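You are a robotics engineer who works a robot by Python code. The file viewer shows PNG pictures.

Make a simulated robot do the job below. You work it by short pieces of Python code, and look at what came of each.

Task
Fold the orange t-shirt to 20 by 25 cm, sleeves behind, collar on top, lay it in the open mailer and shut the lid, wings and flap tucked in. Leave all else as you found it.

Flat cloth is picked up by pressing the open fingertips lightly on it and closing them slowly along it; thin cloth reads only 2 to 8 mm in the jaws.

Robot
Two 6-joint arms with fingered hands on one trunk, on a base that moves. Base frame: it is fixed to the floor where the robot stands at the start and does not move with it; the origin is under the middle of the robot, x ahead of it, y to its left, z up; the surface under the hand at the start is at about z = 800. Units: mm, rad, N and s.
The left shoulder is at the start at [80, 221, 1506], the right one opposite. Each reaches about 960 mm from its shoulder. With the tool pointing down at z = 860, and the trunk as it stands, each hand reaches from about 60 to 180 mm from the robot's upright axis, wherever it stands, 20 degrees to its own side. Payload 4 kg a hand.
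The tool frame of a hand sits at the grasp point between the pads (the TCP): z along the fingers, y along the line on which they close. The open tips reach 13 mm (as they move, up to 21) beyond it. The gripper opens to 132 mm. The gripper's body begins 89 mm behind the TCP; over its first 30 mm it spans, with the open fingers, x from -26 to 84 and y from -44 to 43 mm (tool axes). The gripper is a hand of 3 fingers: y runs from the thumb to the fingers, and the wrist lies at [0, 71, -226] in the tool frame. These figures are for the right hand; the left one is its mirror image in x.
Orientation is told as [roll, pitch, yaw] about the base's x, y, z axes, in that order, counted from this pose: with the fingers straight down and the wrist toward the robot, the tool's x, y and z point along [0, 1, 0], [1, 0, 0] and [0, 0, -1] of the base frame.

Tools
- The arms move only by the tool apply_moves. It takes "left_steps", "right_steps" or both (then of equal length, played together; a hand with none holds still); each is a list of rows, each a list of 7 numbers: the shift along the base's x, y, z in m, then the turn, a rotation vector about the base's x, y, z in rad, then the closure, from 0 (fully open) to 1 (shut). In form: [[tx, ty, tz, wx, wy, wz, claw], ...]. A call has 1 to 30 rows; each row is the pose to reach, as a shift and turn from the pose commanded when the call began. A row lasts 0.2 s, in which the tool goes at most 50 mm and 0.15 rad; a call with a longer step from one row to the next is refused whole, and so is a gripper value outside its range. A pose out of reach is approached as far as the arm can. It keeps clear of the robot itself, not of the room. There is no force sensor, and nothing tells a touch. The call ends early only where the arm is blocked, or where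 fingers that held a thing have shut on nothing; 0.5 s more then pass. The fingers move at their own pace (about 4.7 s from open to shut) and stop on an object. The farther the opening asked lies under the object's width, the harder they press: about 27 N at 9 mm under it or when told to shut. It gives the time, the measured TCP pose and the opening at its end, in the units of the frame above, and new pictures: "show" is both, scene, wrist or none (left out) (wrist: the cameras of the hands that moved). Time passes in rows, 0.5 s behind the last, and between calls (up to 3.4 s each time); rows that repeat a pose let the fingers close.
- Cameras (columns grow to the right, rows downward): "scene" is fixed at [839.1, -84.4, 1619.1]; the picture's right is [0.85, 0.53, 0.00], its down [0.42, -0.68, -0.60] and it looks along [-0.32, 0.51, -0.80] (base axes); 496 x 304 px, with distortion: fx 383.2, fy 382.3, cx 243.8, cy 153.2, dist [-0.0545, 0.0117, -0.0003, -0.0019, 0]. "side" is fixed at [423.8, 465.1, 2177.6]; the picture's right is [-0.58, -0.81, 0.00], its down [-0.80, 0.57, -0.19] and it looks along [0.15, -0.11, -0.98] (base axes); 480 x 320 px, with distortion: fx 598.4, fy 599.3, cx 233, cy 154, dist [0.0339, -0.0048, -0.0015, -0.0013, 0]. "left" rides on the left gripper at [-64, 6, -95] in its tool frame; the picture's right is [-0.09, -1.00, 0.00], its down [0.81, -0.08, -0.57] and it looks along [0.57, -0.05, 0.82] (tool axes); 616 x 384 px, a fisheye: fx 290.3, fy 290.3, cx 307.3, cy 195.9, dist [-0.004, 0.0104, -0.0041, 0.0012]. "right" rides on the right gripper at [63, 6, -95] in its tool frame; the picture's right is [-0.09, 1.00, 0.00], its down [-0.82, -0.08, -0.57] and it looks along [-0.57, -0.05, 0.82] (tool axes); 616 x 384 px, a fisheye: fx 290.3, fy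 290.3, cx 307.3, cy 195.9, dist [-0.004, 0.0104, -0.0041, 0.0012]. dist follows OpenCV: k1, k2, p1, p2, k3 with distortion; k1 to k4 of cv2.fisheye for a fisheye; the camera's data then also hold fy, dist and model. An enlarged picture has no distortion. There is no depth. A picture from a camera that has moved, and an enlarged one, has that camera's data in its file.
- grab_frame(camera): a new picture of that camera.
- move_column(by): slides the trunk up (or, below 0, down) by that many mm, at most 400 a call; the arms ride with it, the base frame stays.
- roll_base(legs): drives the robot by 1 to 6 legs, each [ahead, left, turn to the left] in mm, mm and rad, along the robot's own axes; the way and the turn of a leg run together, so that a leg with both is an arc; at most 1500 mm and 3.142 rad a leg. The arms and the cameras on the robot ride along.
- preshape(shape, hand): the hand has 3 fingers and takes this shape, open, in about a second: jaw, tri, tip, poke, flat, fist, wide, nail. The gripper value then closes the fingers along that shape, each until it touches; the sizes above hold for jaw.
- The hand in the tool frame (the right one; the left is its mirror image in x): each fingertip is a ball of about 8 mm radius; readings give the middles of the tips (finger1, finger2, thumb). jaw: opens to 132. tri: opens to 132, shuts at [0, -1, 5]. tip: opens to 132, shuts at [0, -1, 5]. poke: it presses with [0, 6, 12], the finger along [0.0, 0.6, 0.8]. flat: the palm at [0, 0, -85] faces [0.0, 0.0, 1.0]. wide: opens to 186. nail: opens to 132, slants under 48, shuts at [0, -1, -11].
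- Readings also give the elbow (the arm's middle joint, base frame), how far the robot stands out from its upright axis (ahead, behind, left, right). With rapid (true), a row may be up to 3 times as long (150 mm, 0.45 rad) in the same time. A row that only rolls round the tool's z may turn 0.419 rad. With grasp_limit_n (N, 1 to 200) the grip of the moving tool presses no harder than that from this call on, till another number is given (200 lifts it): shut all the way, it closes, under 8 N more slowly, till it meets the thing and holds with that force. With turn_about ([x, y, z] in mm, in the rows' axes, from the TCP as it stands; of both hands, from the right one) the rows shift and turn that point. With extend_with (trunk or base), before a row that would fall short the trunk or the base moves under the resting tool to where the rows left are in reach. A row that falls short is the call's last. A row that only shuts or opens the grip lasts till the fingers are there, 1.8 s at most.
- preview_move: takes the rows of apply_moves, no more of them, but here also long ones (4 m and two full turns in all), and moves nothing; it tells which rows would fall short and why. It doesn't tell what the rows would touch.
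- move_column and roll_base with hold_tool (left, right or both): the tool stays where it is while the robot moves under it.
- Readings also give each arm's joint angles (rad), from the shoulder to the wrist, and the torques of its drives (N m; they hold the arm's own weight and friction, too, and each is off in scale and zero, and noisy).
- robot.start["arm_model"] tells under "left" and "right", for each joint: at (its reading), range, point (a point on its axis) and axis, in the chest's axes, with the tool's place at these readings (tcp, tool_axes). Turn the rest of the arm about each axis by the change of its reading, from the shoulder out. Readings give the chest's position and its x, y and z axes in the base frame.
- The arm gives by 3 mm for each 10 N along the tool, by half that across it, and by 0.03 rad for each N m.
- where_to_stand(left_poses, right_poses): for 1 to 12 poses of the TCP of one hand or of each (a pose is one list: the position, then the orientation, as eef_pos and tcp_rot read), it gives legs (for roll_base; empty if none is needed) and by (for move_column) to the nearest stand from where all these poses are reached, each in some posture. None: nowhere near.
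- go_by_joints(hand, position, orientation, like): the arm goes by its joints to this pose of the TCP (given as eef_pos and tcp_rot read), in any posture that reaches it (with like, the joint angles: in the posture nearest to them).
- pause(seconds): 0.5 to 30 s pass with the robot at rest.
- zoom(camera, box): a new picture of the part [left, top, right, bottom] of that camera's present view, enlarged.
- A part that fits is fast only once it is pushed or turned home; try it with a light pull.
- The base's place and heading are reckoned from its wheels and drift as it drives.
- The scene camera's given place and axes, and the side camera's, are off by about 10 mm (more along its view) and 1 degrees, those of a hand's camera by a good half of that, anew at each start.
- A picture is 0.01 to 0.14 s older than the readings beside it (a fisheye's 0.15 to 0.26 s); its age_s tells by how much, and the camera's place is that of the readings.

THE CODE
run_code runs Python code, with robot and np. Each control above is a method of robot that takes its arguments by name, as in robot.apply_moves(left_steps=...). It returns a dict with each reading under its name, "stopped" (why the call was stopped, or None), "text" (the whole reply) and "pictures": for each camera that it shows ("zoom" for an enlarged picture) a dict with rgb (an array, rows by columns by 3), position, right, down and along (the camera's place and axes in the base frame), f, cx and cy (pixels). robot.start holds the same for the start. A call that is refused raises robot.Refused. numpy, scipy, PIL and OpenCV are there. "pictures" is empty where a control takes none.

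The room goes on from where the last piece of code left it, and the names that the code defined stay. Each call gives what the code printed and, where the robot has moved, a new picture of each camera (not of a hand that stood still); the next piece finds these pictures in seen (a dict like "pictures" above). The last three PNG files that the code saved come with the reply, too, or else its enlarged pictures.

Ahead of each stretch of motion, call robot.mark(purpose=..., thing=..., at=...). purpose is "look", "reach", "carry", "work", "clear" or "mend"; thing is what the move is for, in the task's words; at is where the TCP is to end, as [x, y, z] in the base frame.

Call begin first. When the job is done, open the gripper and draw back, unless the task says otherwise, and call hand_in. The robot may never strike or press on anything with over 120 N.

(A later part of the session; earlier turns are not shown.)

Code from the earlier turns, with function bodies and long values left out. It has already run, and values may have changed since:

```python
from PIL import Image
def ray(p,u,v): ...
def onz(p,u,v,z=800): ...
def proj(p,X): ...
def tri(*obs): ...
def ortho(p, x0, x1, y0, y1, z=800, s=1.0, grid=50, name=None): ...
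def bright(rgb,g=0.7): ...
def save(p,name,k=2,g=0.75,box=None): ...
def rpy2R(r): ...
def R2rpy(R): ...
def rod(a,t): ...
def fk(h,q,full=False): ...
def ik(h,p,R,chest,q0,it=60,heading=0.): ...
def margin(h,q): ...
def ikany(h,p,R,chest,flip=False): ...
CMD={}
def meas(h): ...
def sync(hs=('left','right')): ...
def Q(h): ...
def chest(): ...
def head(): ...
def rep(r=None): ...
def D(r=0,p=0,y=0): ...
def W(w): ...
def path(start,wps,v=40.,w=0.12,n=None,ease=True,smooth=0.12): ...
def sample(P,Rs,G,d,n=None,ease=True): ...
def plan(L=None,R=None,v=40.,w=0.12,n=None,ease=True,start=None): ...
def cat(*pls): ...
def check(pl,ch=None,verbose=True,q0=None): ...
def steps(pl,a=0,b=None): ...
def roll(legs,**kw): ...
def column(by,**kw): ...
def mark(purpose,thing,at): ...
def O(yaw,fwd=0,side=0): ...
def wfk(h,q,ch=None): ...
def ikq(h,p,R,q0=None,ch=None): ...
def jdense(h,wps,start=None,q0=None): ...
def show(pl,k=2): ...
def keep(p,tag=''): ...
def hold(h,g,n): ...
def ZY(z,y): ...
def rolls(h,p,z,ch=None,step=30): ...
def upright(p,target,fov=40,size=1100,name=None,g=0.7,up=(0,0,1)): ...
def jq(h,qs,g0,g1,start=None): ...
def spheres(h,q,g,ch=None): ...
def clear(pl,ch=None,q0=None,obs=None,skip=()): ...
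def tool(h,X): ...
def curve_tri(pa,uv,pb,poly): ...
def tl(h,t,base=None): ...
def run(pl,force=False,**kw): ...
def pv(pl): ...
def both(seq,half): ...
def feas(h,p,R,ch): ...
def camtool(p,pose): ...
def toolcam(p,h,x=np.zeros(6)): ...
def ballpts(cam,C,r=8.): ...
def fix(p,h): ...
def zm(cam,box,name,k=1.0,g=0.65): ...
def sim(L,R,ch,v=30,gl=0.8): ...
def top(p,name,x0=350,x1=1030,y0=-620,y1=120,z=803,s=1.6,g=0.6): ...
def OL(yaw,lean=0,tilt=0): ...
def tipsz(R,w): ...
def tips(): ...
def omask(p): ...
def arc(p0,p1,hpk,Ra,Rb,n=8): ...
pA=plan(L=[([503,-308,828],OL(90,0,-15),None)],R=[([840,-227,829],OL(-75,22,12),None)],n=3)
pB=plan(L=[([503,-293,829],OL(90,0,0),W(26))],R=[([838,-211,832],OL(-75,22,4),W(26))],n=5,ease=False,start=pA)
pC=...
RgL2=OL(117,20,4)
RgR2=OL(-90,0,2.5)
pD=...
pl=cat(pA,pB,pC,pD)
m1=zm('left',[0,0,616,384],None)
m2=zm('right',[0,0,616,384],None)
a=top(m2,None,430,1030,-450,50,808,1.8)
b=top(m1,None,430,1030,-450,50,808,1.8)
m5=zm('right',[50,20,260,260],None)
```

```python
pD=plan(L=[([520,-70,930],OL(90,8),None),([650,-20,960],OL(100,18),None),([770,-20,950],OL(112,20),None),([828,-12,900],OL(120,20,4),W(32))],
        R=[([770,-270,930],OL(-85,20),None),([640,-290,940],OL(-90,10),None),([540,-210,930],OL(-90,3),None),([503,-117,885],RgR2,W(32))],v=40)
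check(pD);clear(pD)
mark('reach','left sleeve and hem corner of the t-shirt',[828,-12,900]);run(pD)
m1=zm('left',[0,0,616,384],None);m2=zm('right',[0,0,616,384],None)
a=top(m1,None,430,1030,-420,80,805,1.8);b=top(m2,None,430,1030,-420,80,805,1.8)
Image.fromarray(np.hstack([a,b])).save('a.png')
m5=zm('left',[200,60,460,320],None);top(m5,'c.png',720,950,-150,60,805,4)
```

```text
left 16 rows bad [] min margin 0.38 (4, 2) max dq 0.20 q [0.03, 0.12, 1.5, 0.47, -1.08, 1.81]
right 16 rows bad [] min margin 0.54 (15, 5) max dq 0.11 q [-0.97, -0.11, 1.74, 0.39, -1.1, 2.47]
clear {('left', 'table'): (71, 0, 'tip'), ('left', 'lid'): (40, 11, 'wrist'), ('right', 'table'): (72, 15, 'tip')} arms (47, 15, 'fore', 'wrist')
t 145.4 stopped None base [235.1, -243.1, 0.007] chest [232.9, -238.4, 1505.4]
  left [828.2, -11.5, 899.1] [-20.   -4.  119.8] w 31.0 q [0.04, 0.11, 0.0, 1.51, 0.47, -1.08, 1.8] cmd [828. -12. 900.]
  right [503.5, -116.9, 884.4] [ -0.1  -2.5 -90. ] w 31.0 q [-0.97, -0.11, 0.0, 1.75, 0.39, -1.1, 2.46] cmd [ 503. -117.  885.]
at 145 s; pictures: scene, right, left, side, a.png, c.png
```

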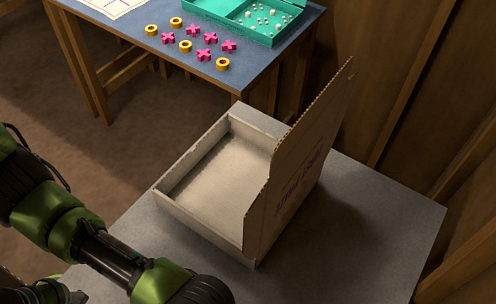

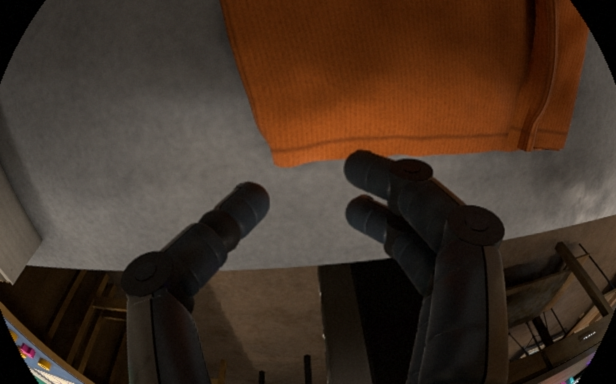

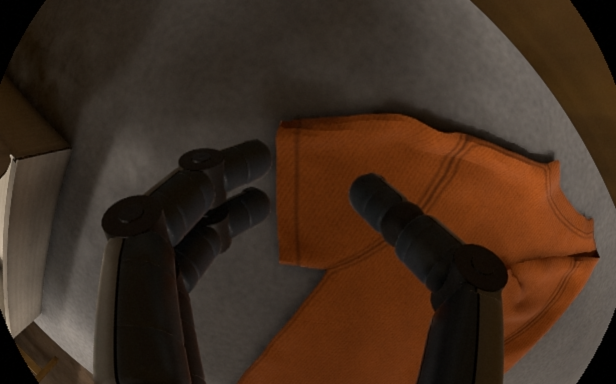

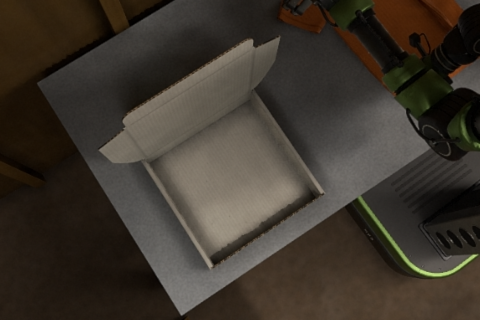

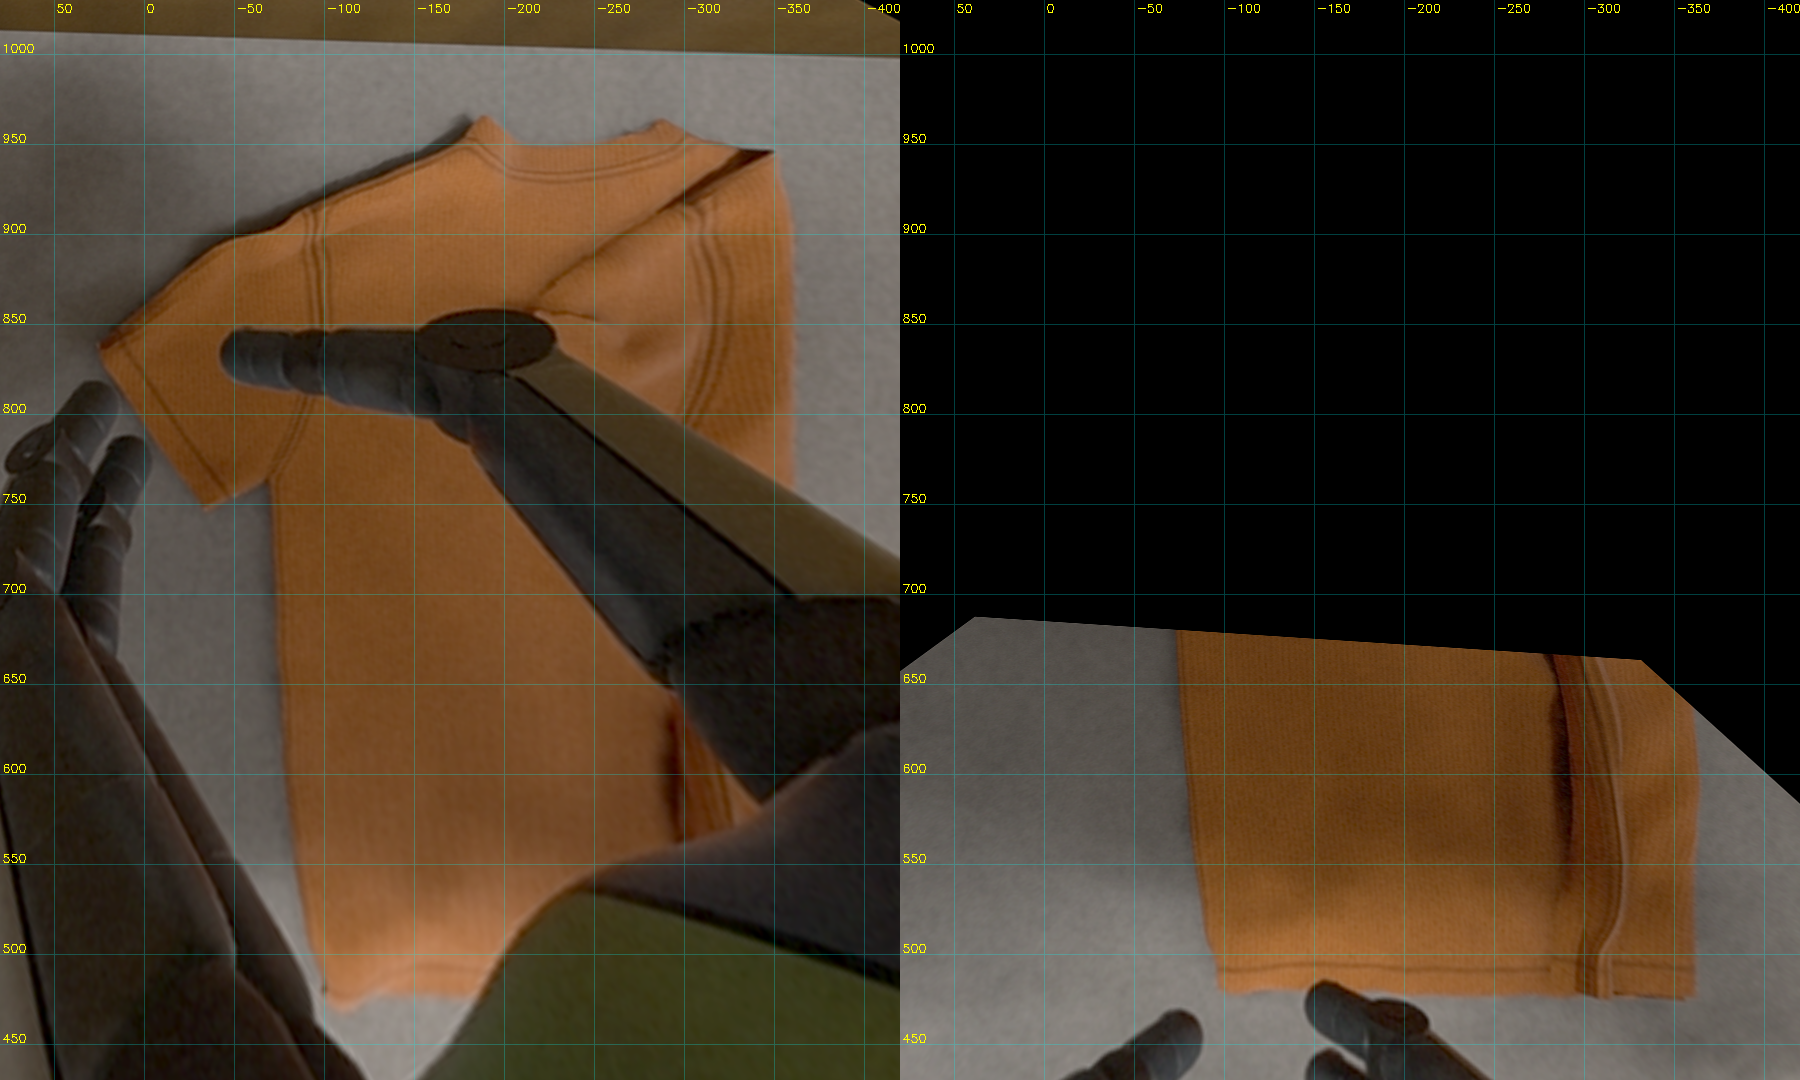

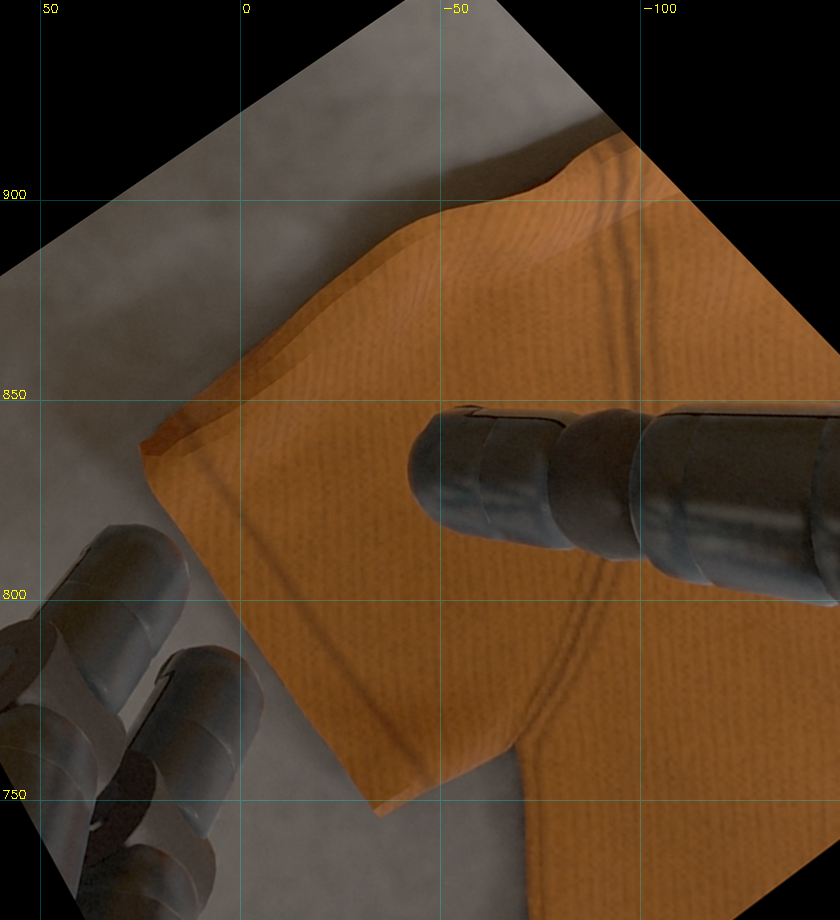

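```python
RgL2=OL(123,20,4);RgR2=OL(-90,0,2.5)
gL=np.array([831,-10,800-tipsz(RgL2,32).min()]);gR=np.array([502,-112.5,800-tipsz(RgR2,28).min()])
p1=plan(L=[(gL+[0,0,14],RgL2,W(32))],R=[(gR+[0,0,14],RgR2,W(28))],v=25)
p2=plan(L=[(gL,RgL2,W(32))],R=[(gR,RgR2,W(28))],n=2,start=p1)
for h in p2: p2[h]+=[p2[h][-1]]
p3=plan(L=[(None,None,1.0)],R=[(None,None,1.0)],n=8,ease=False,start=p2)
for h in p3: p3[h]+=[p3[h][-1]]*2
pl=cat(p1,p2,p3);check(pl);clear(pl)
mark('reach','left sleeve and hem corner of the t-shirt',gL);run(pl);tips()
m1=zm('left',[0,0,616,384],None);m2=zm('right',[0,0,616,384],None)
a=top(m1,None,430,1030,-420,80,805,1.8);b=top(m2,None,430,1030,-420,80,805,1.8)
Image.fromarray(np.hstack([a,b])).save('c.png')
m3=zm('left',[170,40,450,320],'a.png',1.2,0.5);m4=zm('right',[170,40,450,320],'b.png',1.2,0.5)
```

```text
left 18 rows bad [] min margin 0.95 (0, 4) max dq 0.08 q [0.02, 0.17, 1.17, 0.53, -0.82, 1.71]
right 18 rows bad [] min margin 0.54 (0, 5) max dq 0.06 q [-0.98, -0.07, 1.49, 0.44, -0.91, 2.37]
clear {('left', 'table'): (-1, 17, 'tip'), ('left', 'lid'): (55, 0, 'wrist'), ('right', 'table'): (0, 6, 'tip')} arms (47, 1, 'fore', 'wrist')
t 149.7 stopped None base [235.1, -243.1, 0.007] chest [232.1, -238.6, 1505.4]
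  left [831.9, -9.8, 816.3] [-20.2  -4.1 122.8] w 8.9 q [0.03, 0.17, 0.0, 1.19, 0.53, -0.82, 1.72] cmd [831.  -10.  815.1]
  right [502.5, -112.8, 813.3] [ -0.1  -2.4 -90. ] w 10.6 q [-0.98, -0.07, 0.0, 1.5, 0.44, -0.91, 2.37] cmd [ 502.  -112.5  813. ]
left [[-11.9, 6.3, 1.8], [11.5, 7.6, 1.2], [-0.3, -4.9, 0.3]] bottoms [811.2 803.8 807.8] tau [-0.4, 9.63, 1.94, 5.2, 0.38, 0.08, 0.06]
right [[12.2, 6.3, 1.7], [-11.6, 8.3, 3.7], [0.7, -6.1, -0.2]] bottoms [803.8 802.  805.2] tau [-0.4, 7.72, 0.36, 7.34, 0.37, 0.28, 0.03]
at 150 s; pictures: scene, right, left, side, c.png, a.png, b.png
```

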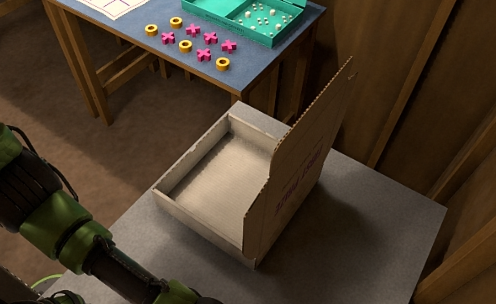

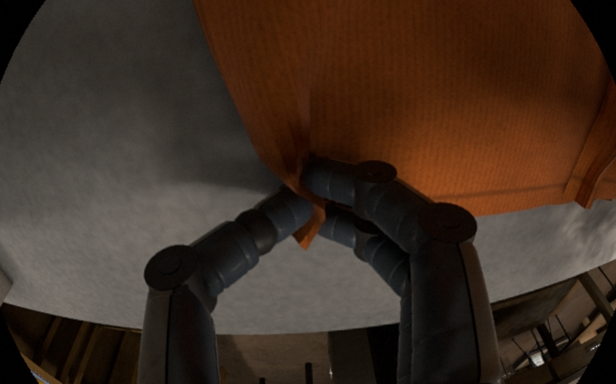

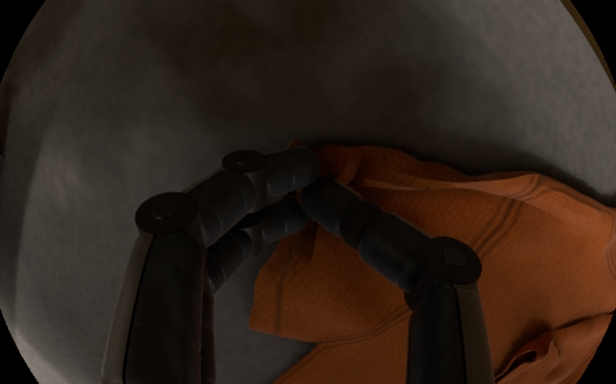

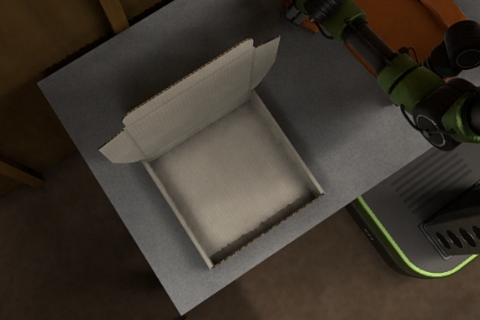

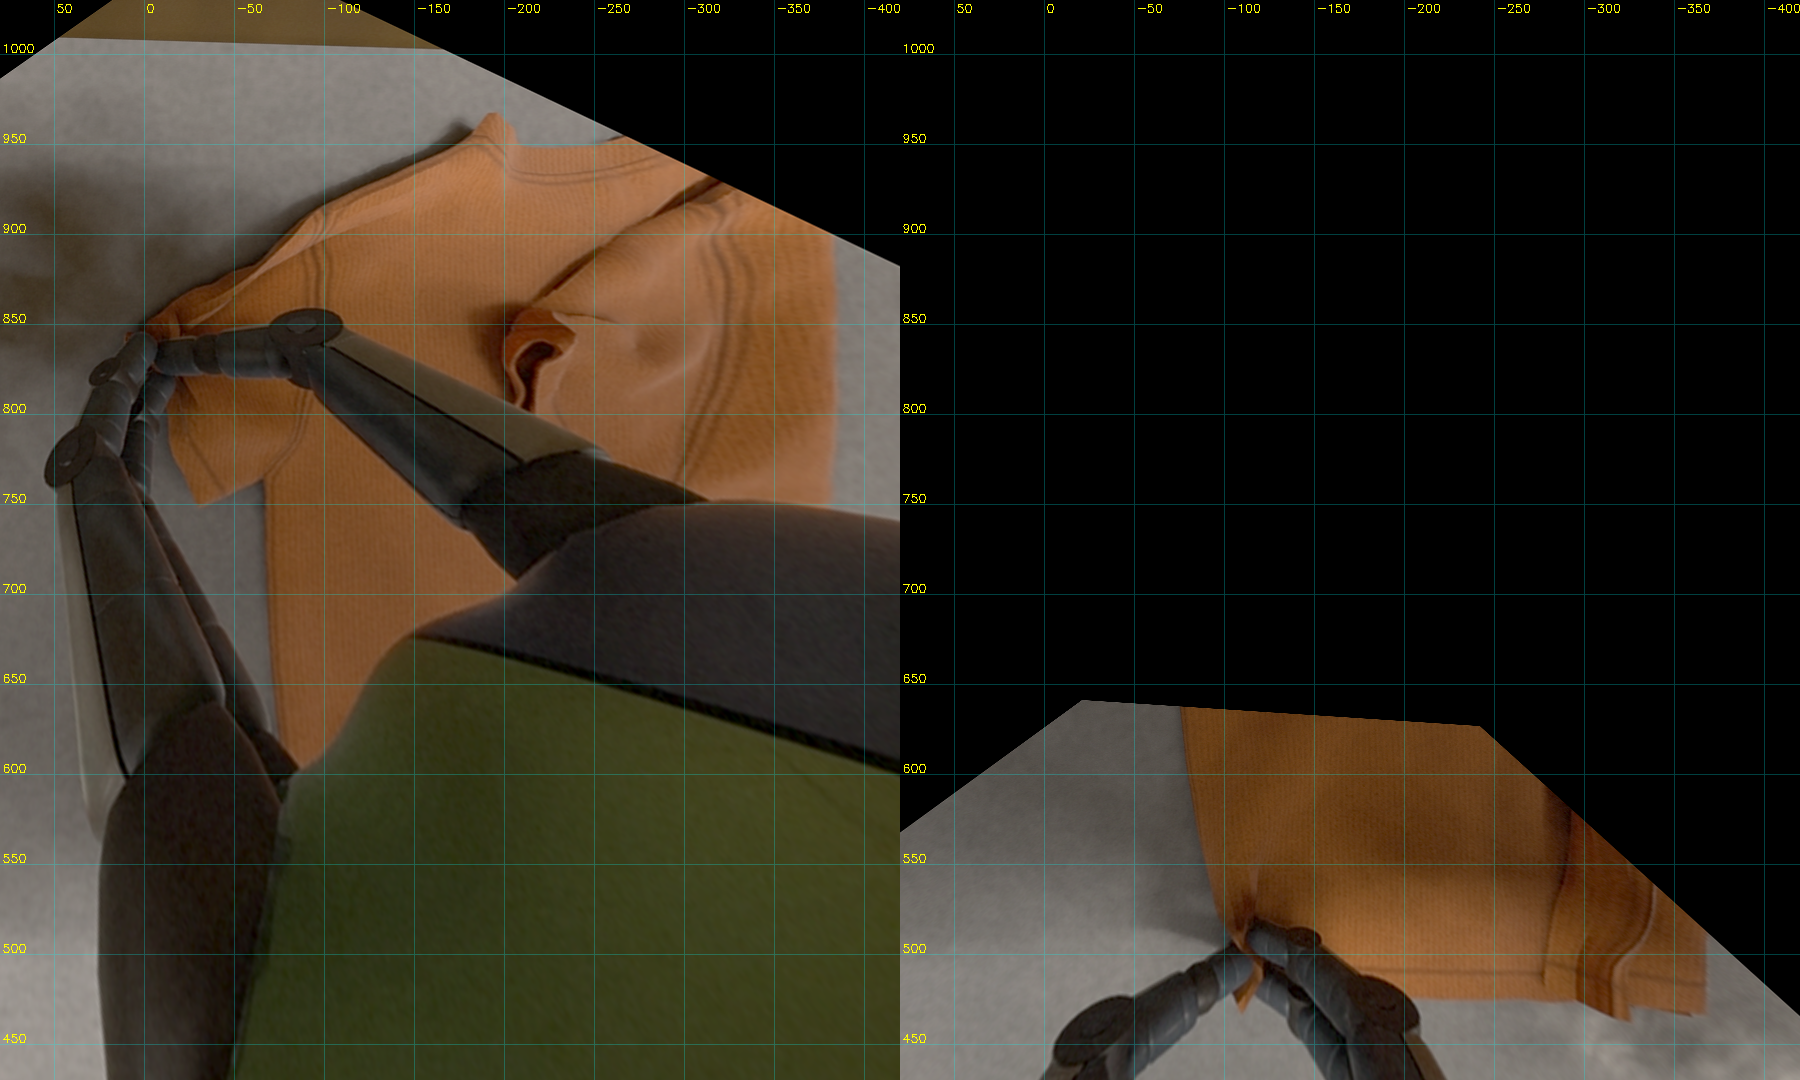

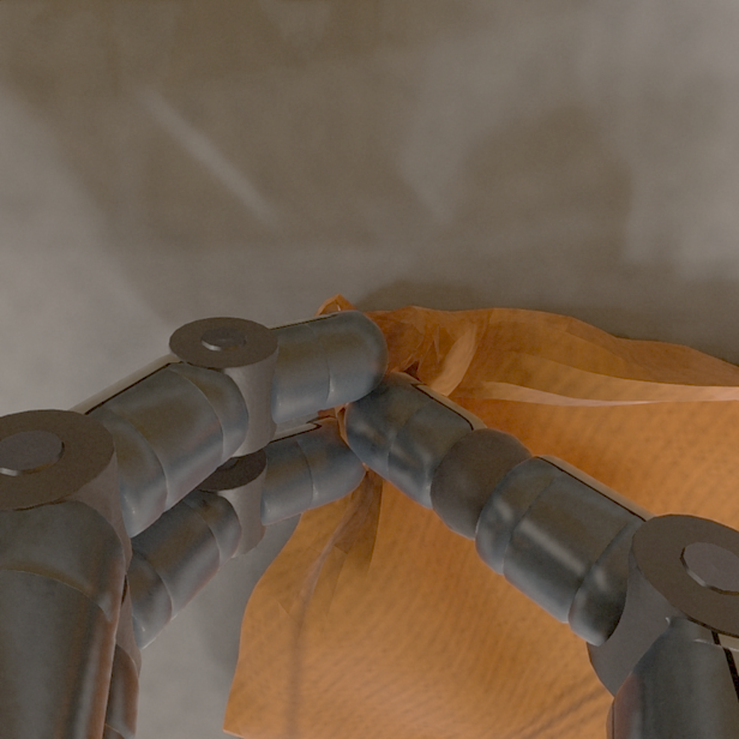

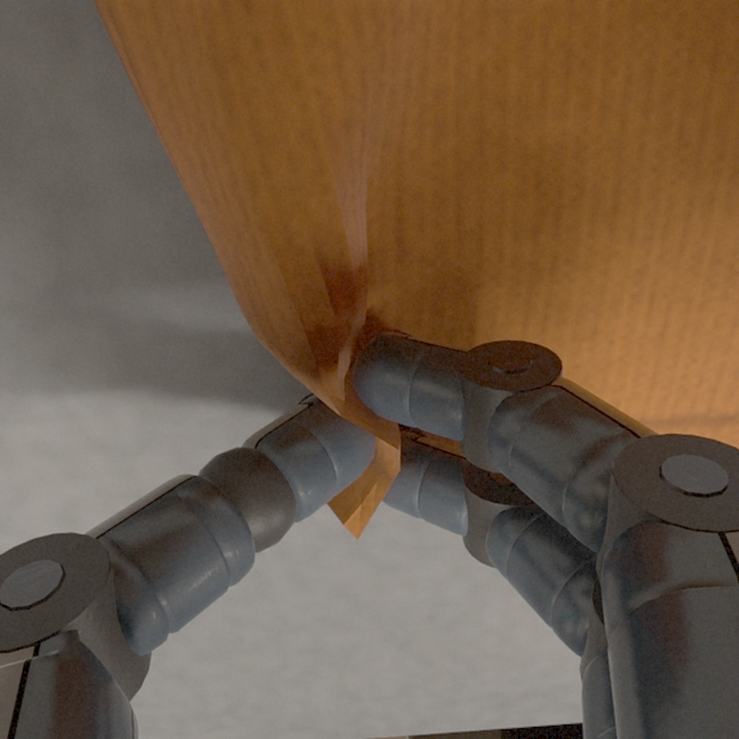

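```python
eL=[838,-262,834];eR=[504,-190,828]
pl=plan(L=arc(CMD['left'][0],eL,90,RgL2,OL(78,22,18)),R=arc(CMD['right'][0],eR,34,RgR2,OL(-90,0,-25)),v=24,w=0.1)
check(pl);clear(pl);print([round(np.linalg.norm(a[0]-b[0])) for a,b in zip(pl['left'],pl['right'])])
mark('work','t-shirt, left side folded behind',eL);run(pl)
m1=zm('left',[0,0,616,384],'b.png',1.5,0.5);m2=zm('right',[0,0,616,384],None)
a=top(m1,None,430,1030,-420,-20,814,2);b=top(m2,None,430,1030,-420,-20,810,2)
Image.fromarray(np.hstack([a,b])).save('c.png')
k5=zm('side',[340,0,480,110],'a.png',2.5,0.55)
```

```text
left 17 rows bad [] min margin 0.84 (10, 4) max dq 0.10 q [-0.47, 0.39, 0.94, 0.39, -0.96, 1.47]
right 17 rows bad [] min margin 0.63 (0, 5) max dq 0.09 q [-0.52, -0.35, 1.62, 1.24, -0.98, 1.49]
clear {('left', 'table'): (6, 0, 'tip'), ('left', 'lid'): (59, 0, 'wrist'), ('right', 'table'): (3, 0, 'tip')} arms (53, 0, 'fore', 'wrist')
[344, 344, 343, 342, 340, 339, 338, 337, 337, 337, 338, 338, 340, 340, 341, 341, 342]
t 154.3 stopped None base [235.1, -243.1, 0.007] chest [232.9, -239.8, 1505.4]
  left [837.9, -262.3, 832.7] [-21.8 -17.7  78. ] w 6.9 q [-0.47, 0.38, 0.0, 0.96, 0.39, -0.96, 1.47] cmd [ 838. -262.  834.]
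  right [504.7, -190.7, 827.7] [ -0.2  24.8 -90.3] w 9.6 q [-0.52, -0.35, 0.0, 1.62, 1.24, -0.98, 1.5] cmd [ 504. -190.  828.]
at 157 s; pictures: scene, right, left, side, b.png, c.png, a.png
```

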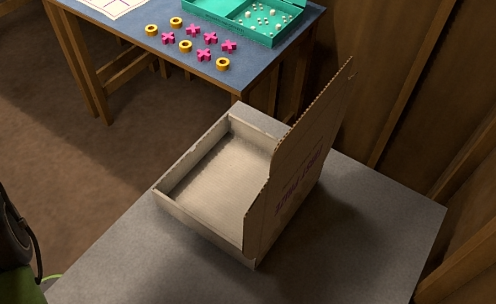

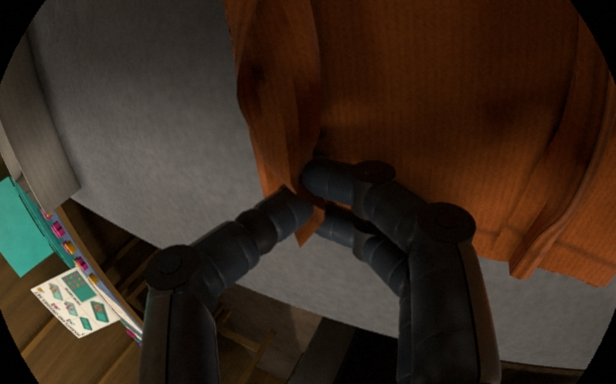

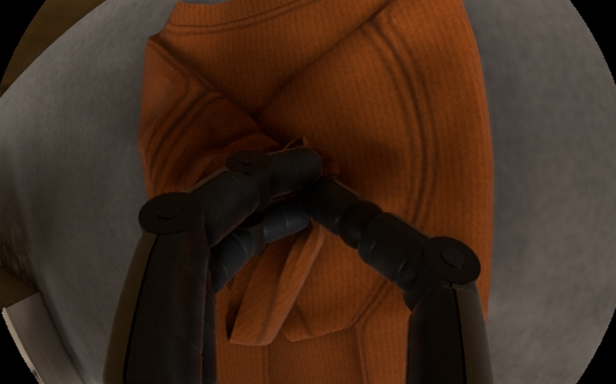

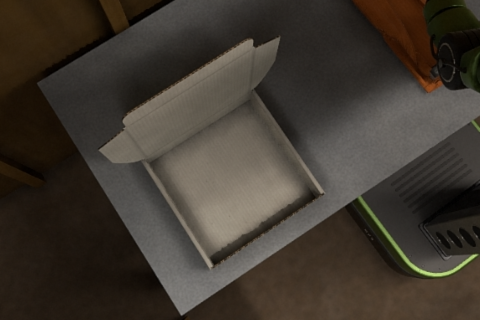

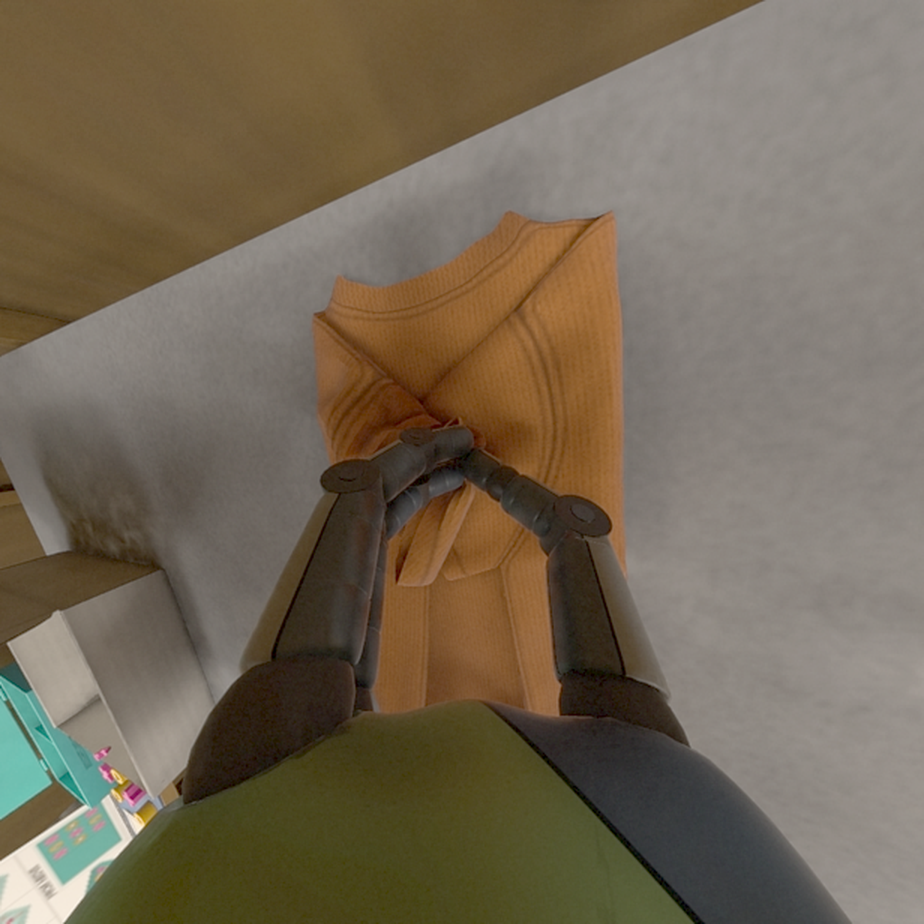

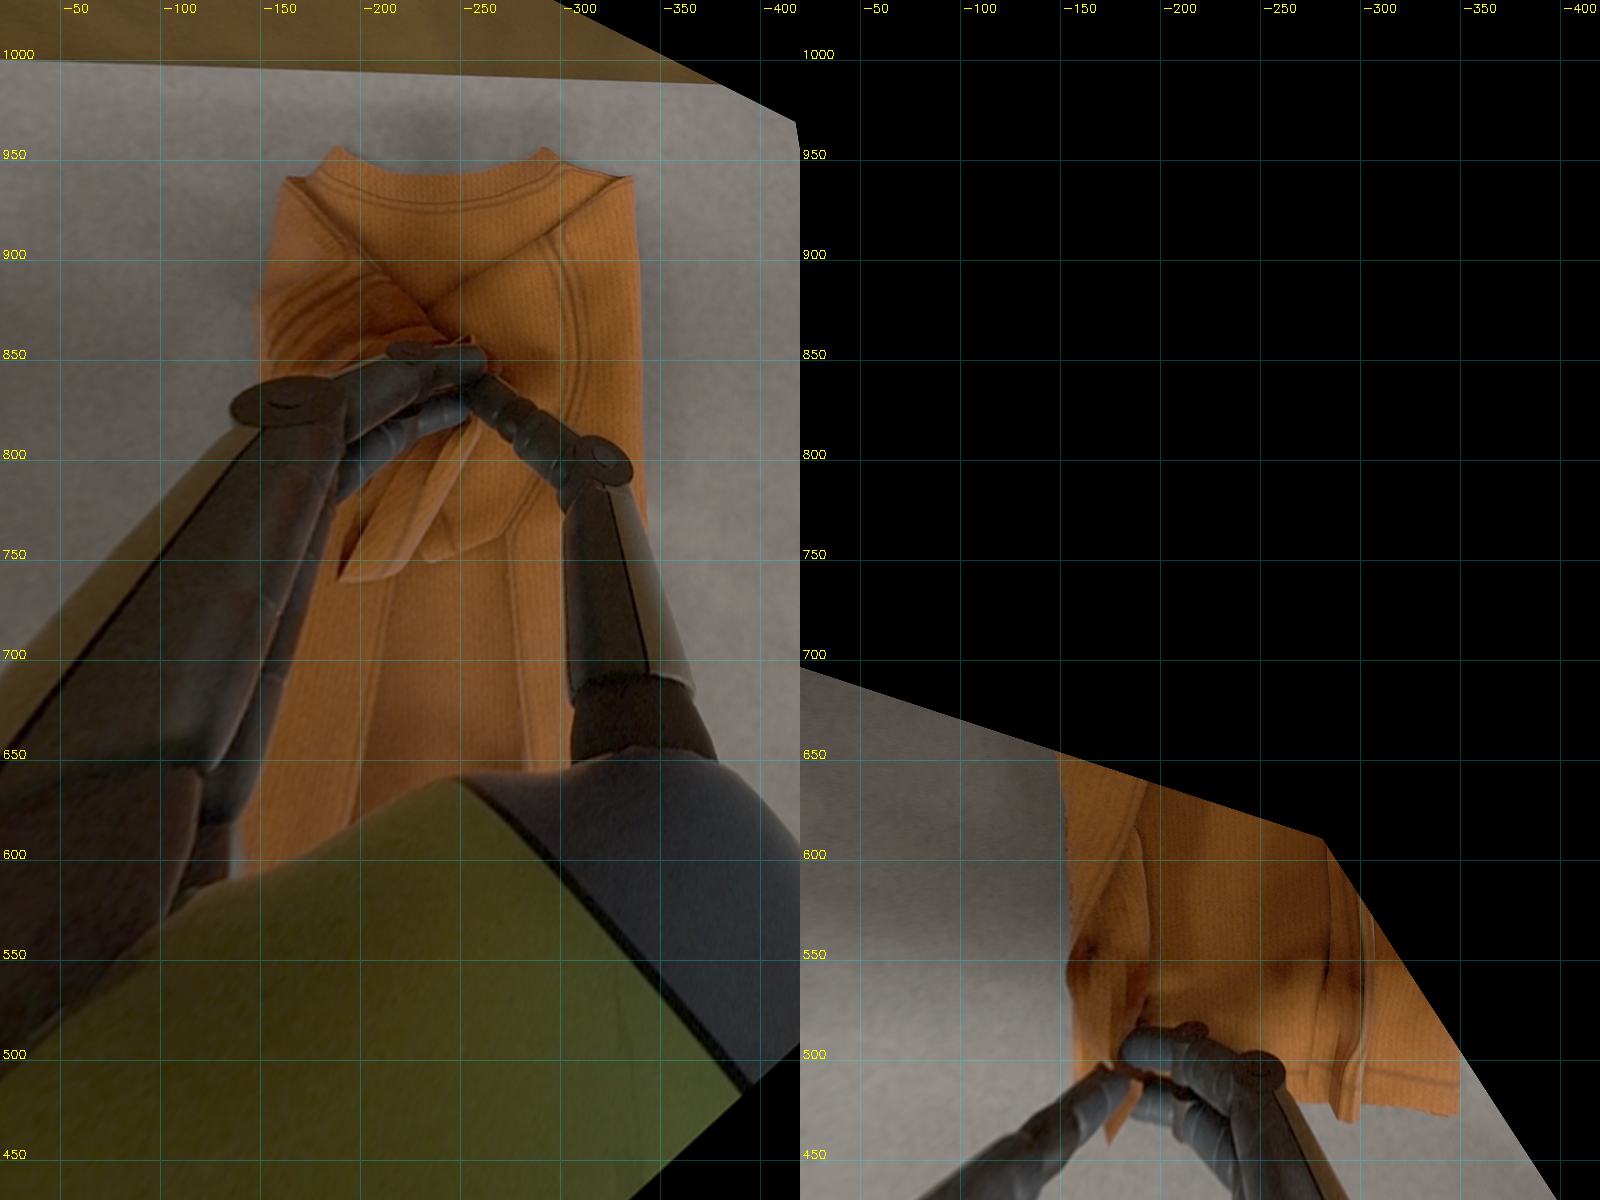

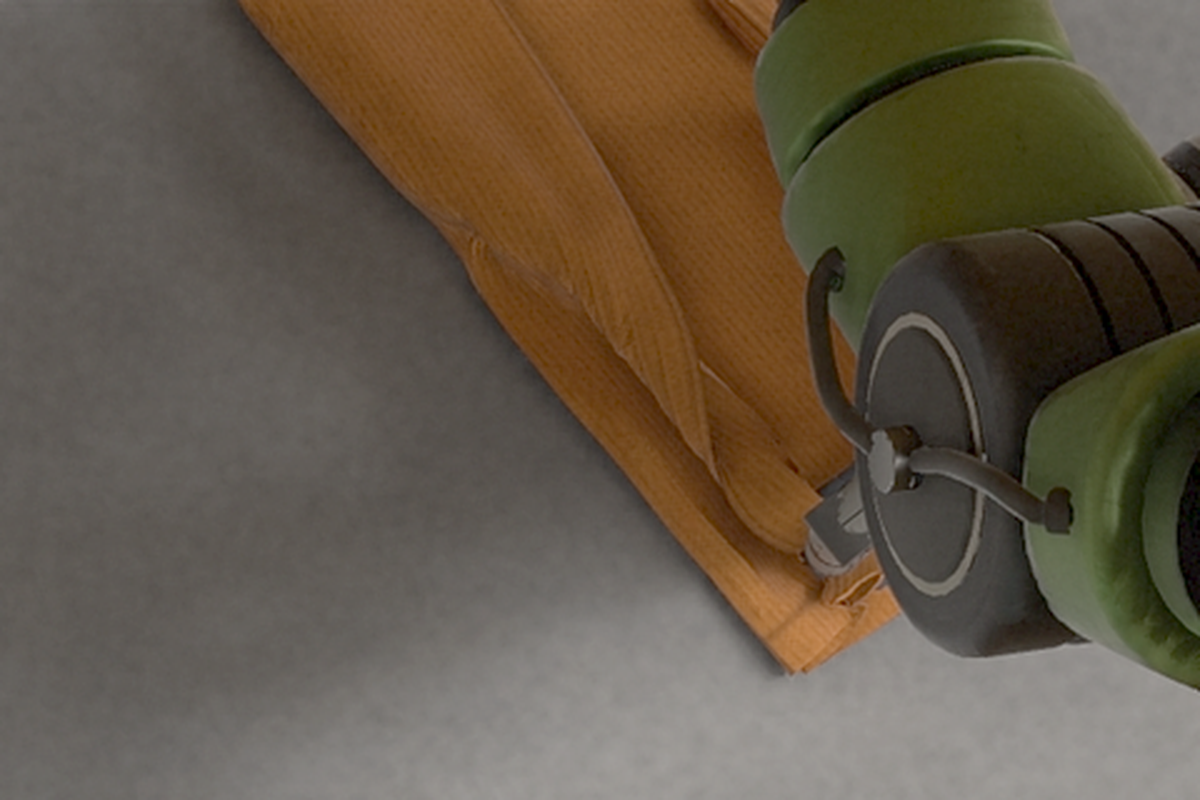

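```python
pA=plan(L=[([852,-248,852],None,None),([858,-244,836],OL(78,22,12),None)],R=[([503,-196,828],OL(-90,0,-20),None),([502,-200,827],OL(-90,0,-15),None)],n=5)
mark('work','t-shirt, left side folded behind',[858,-244,836]);run(pA)
m1=zm('left',[0,0,616,384],'b.png',1.5,0.5);m2=zm('right',[0,0,616,384],None)
a=top(m1,None,430,1030,-420,-20,814,2);b=top(m2,None,430,1030,-420,-20,810,2)
Image.fromarray(np.hstack([a,b])).save('c.png')
k5=zm('side',[340,0,480,110],'a.png',2.5,0.55)
```

```text
t 158.7 stopped None base [235.1, -243.1, 0.007] chest [233.1, -239.6, 1505.4]
  left [858.3, -244.2, 835.1] [-22.  -12.2  78.1] w 6.9 q [-0.38, 0.4, 0.0, 0.93, 0.53, -0.98, 1.34] cmd [ 858. -244.  836.]
  right [502.3, -199.6, 825.6] [  0.1  15.3 -90.2] w 9.6 q [-0.61, -0.35, 0.0, 1.69, 0.98, -0.93, 1.73] cmd [ 502. -200.  827.]
at 159 s; pictures: scene, right, left, side, b.png, c.png, a.png
```

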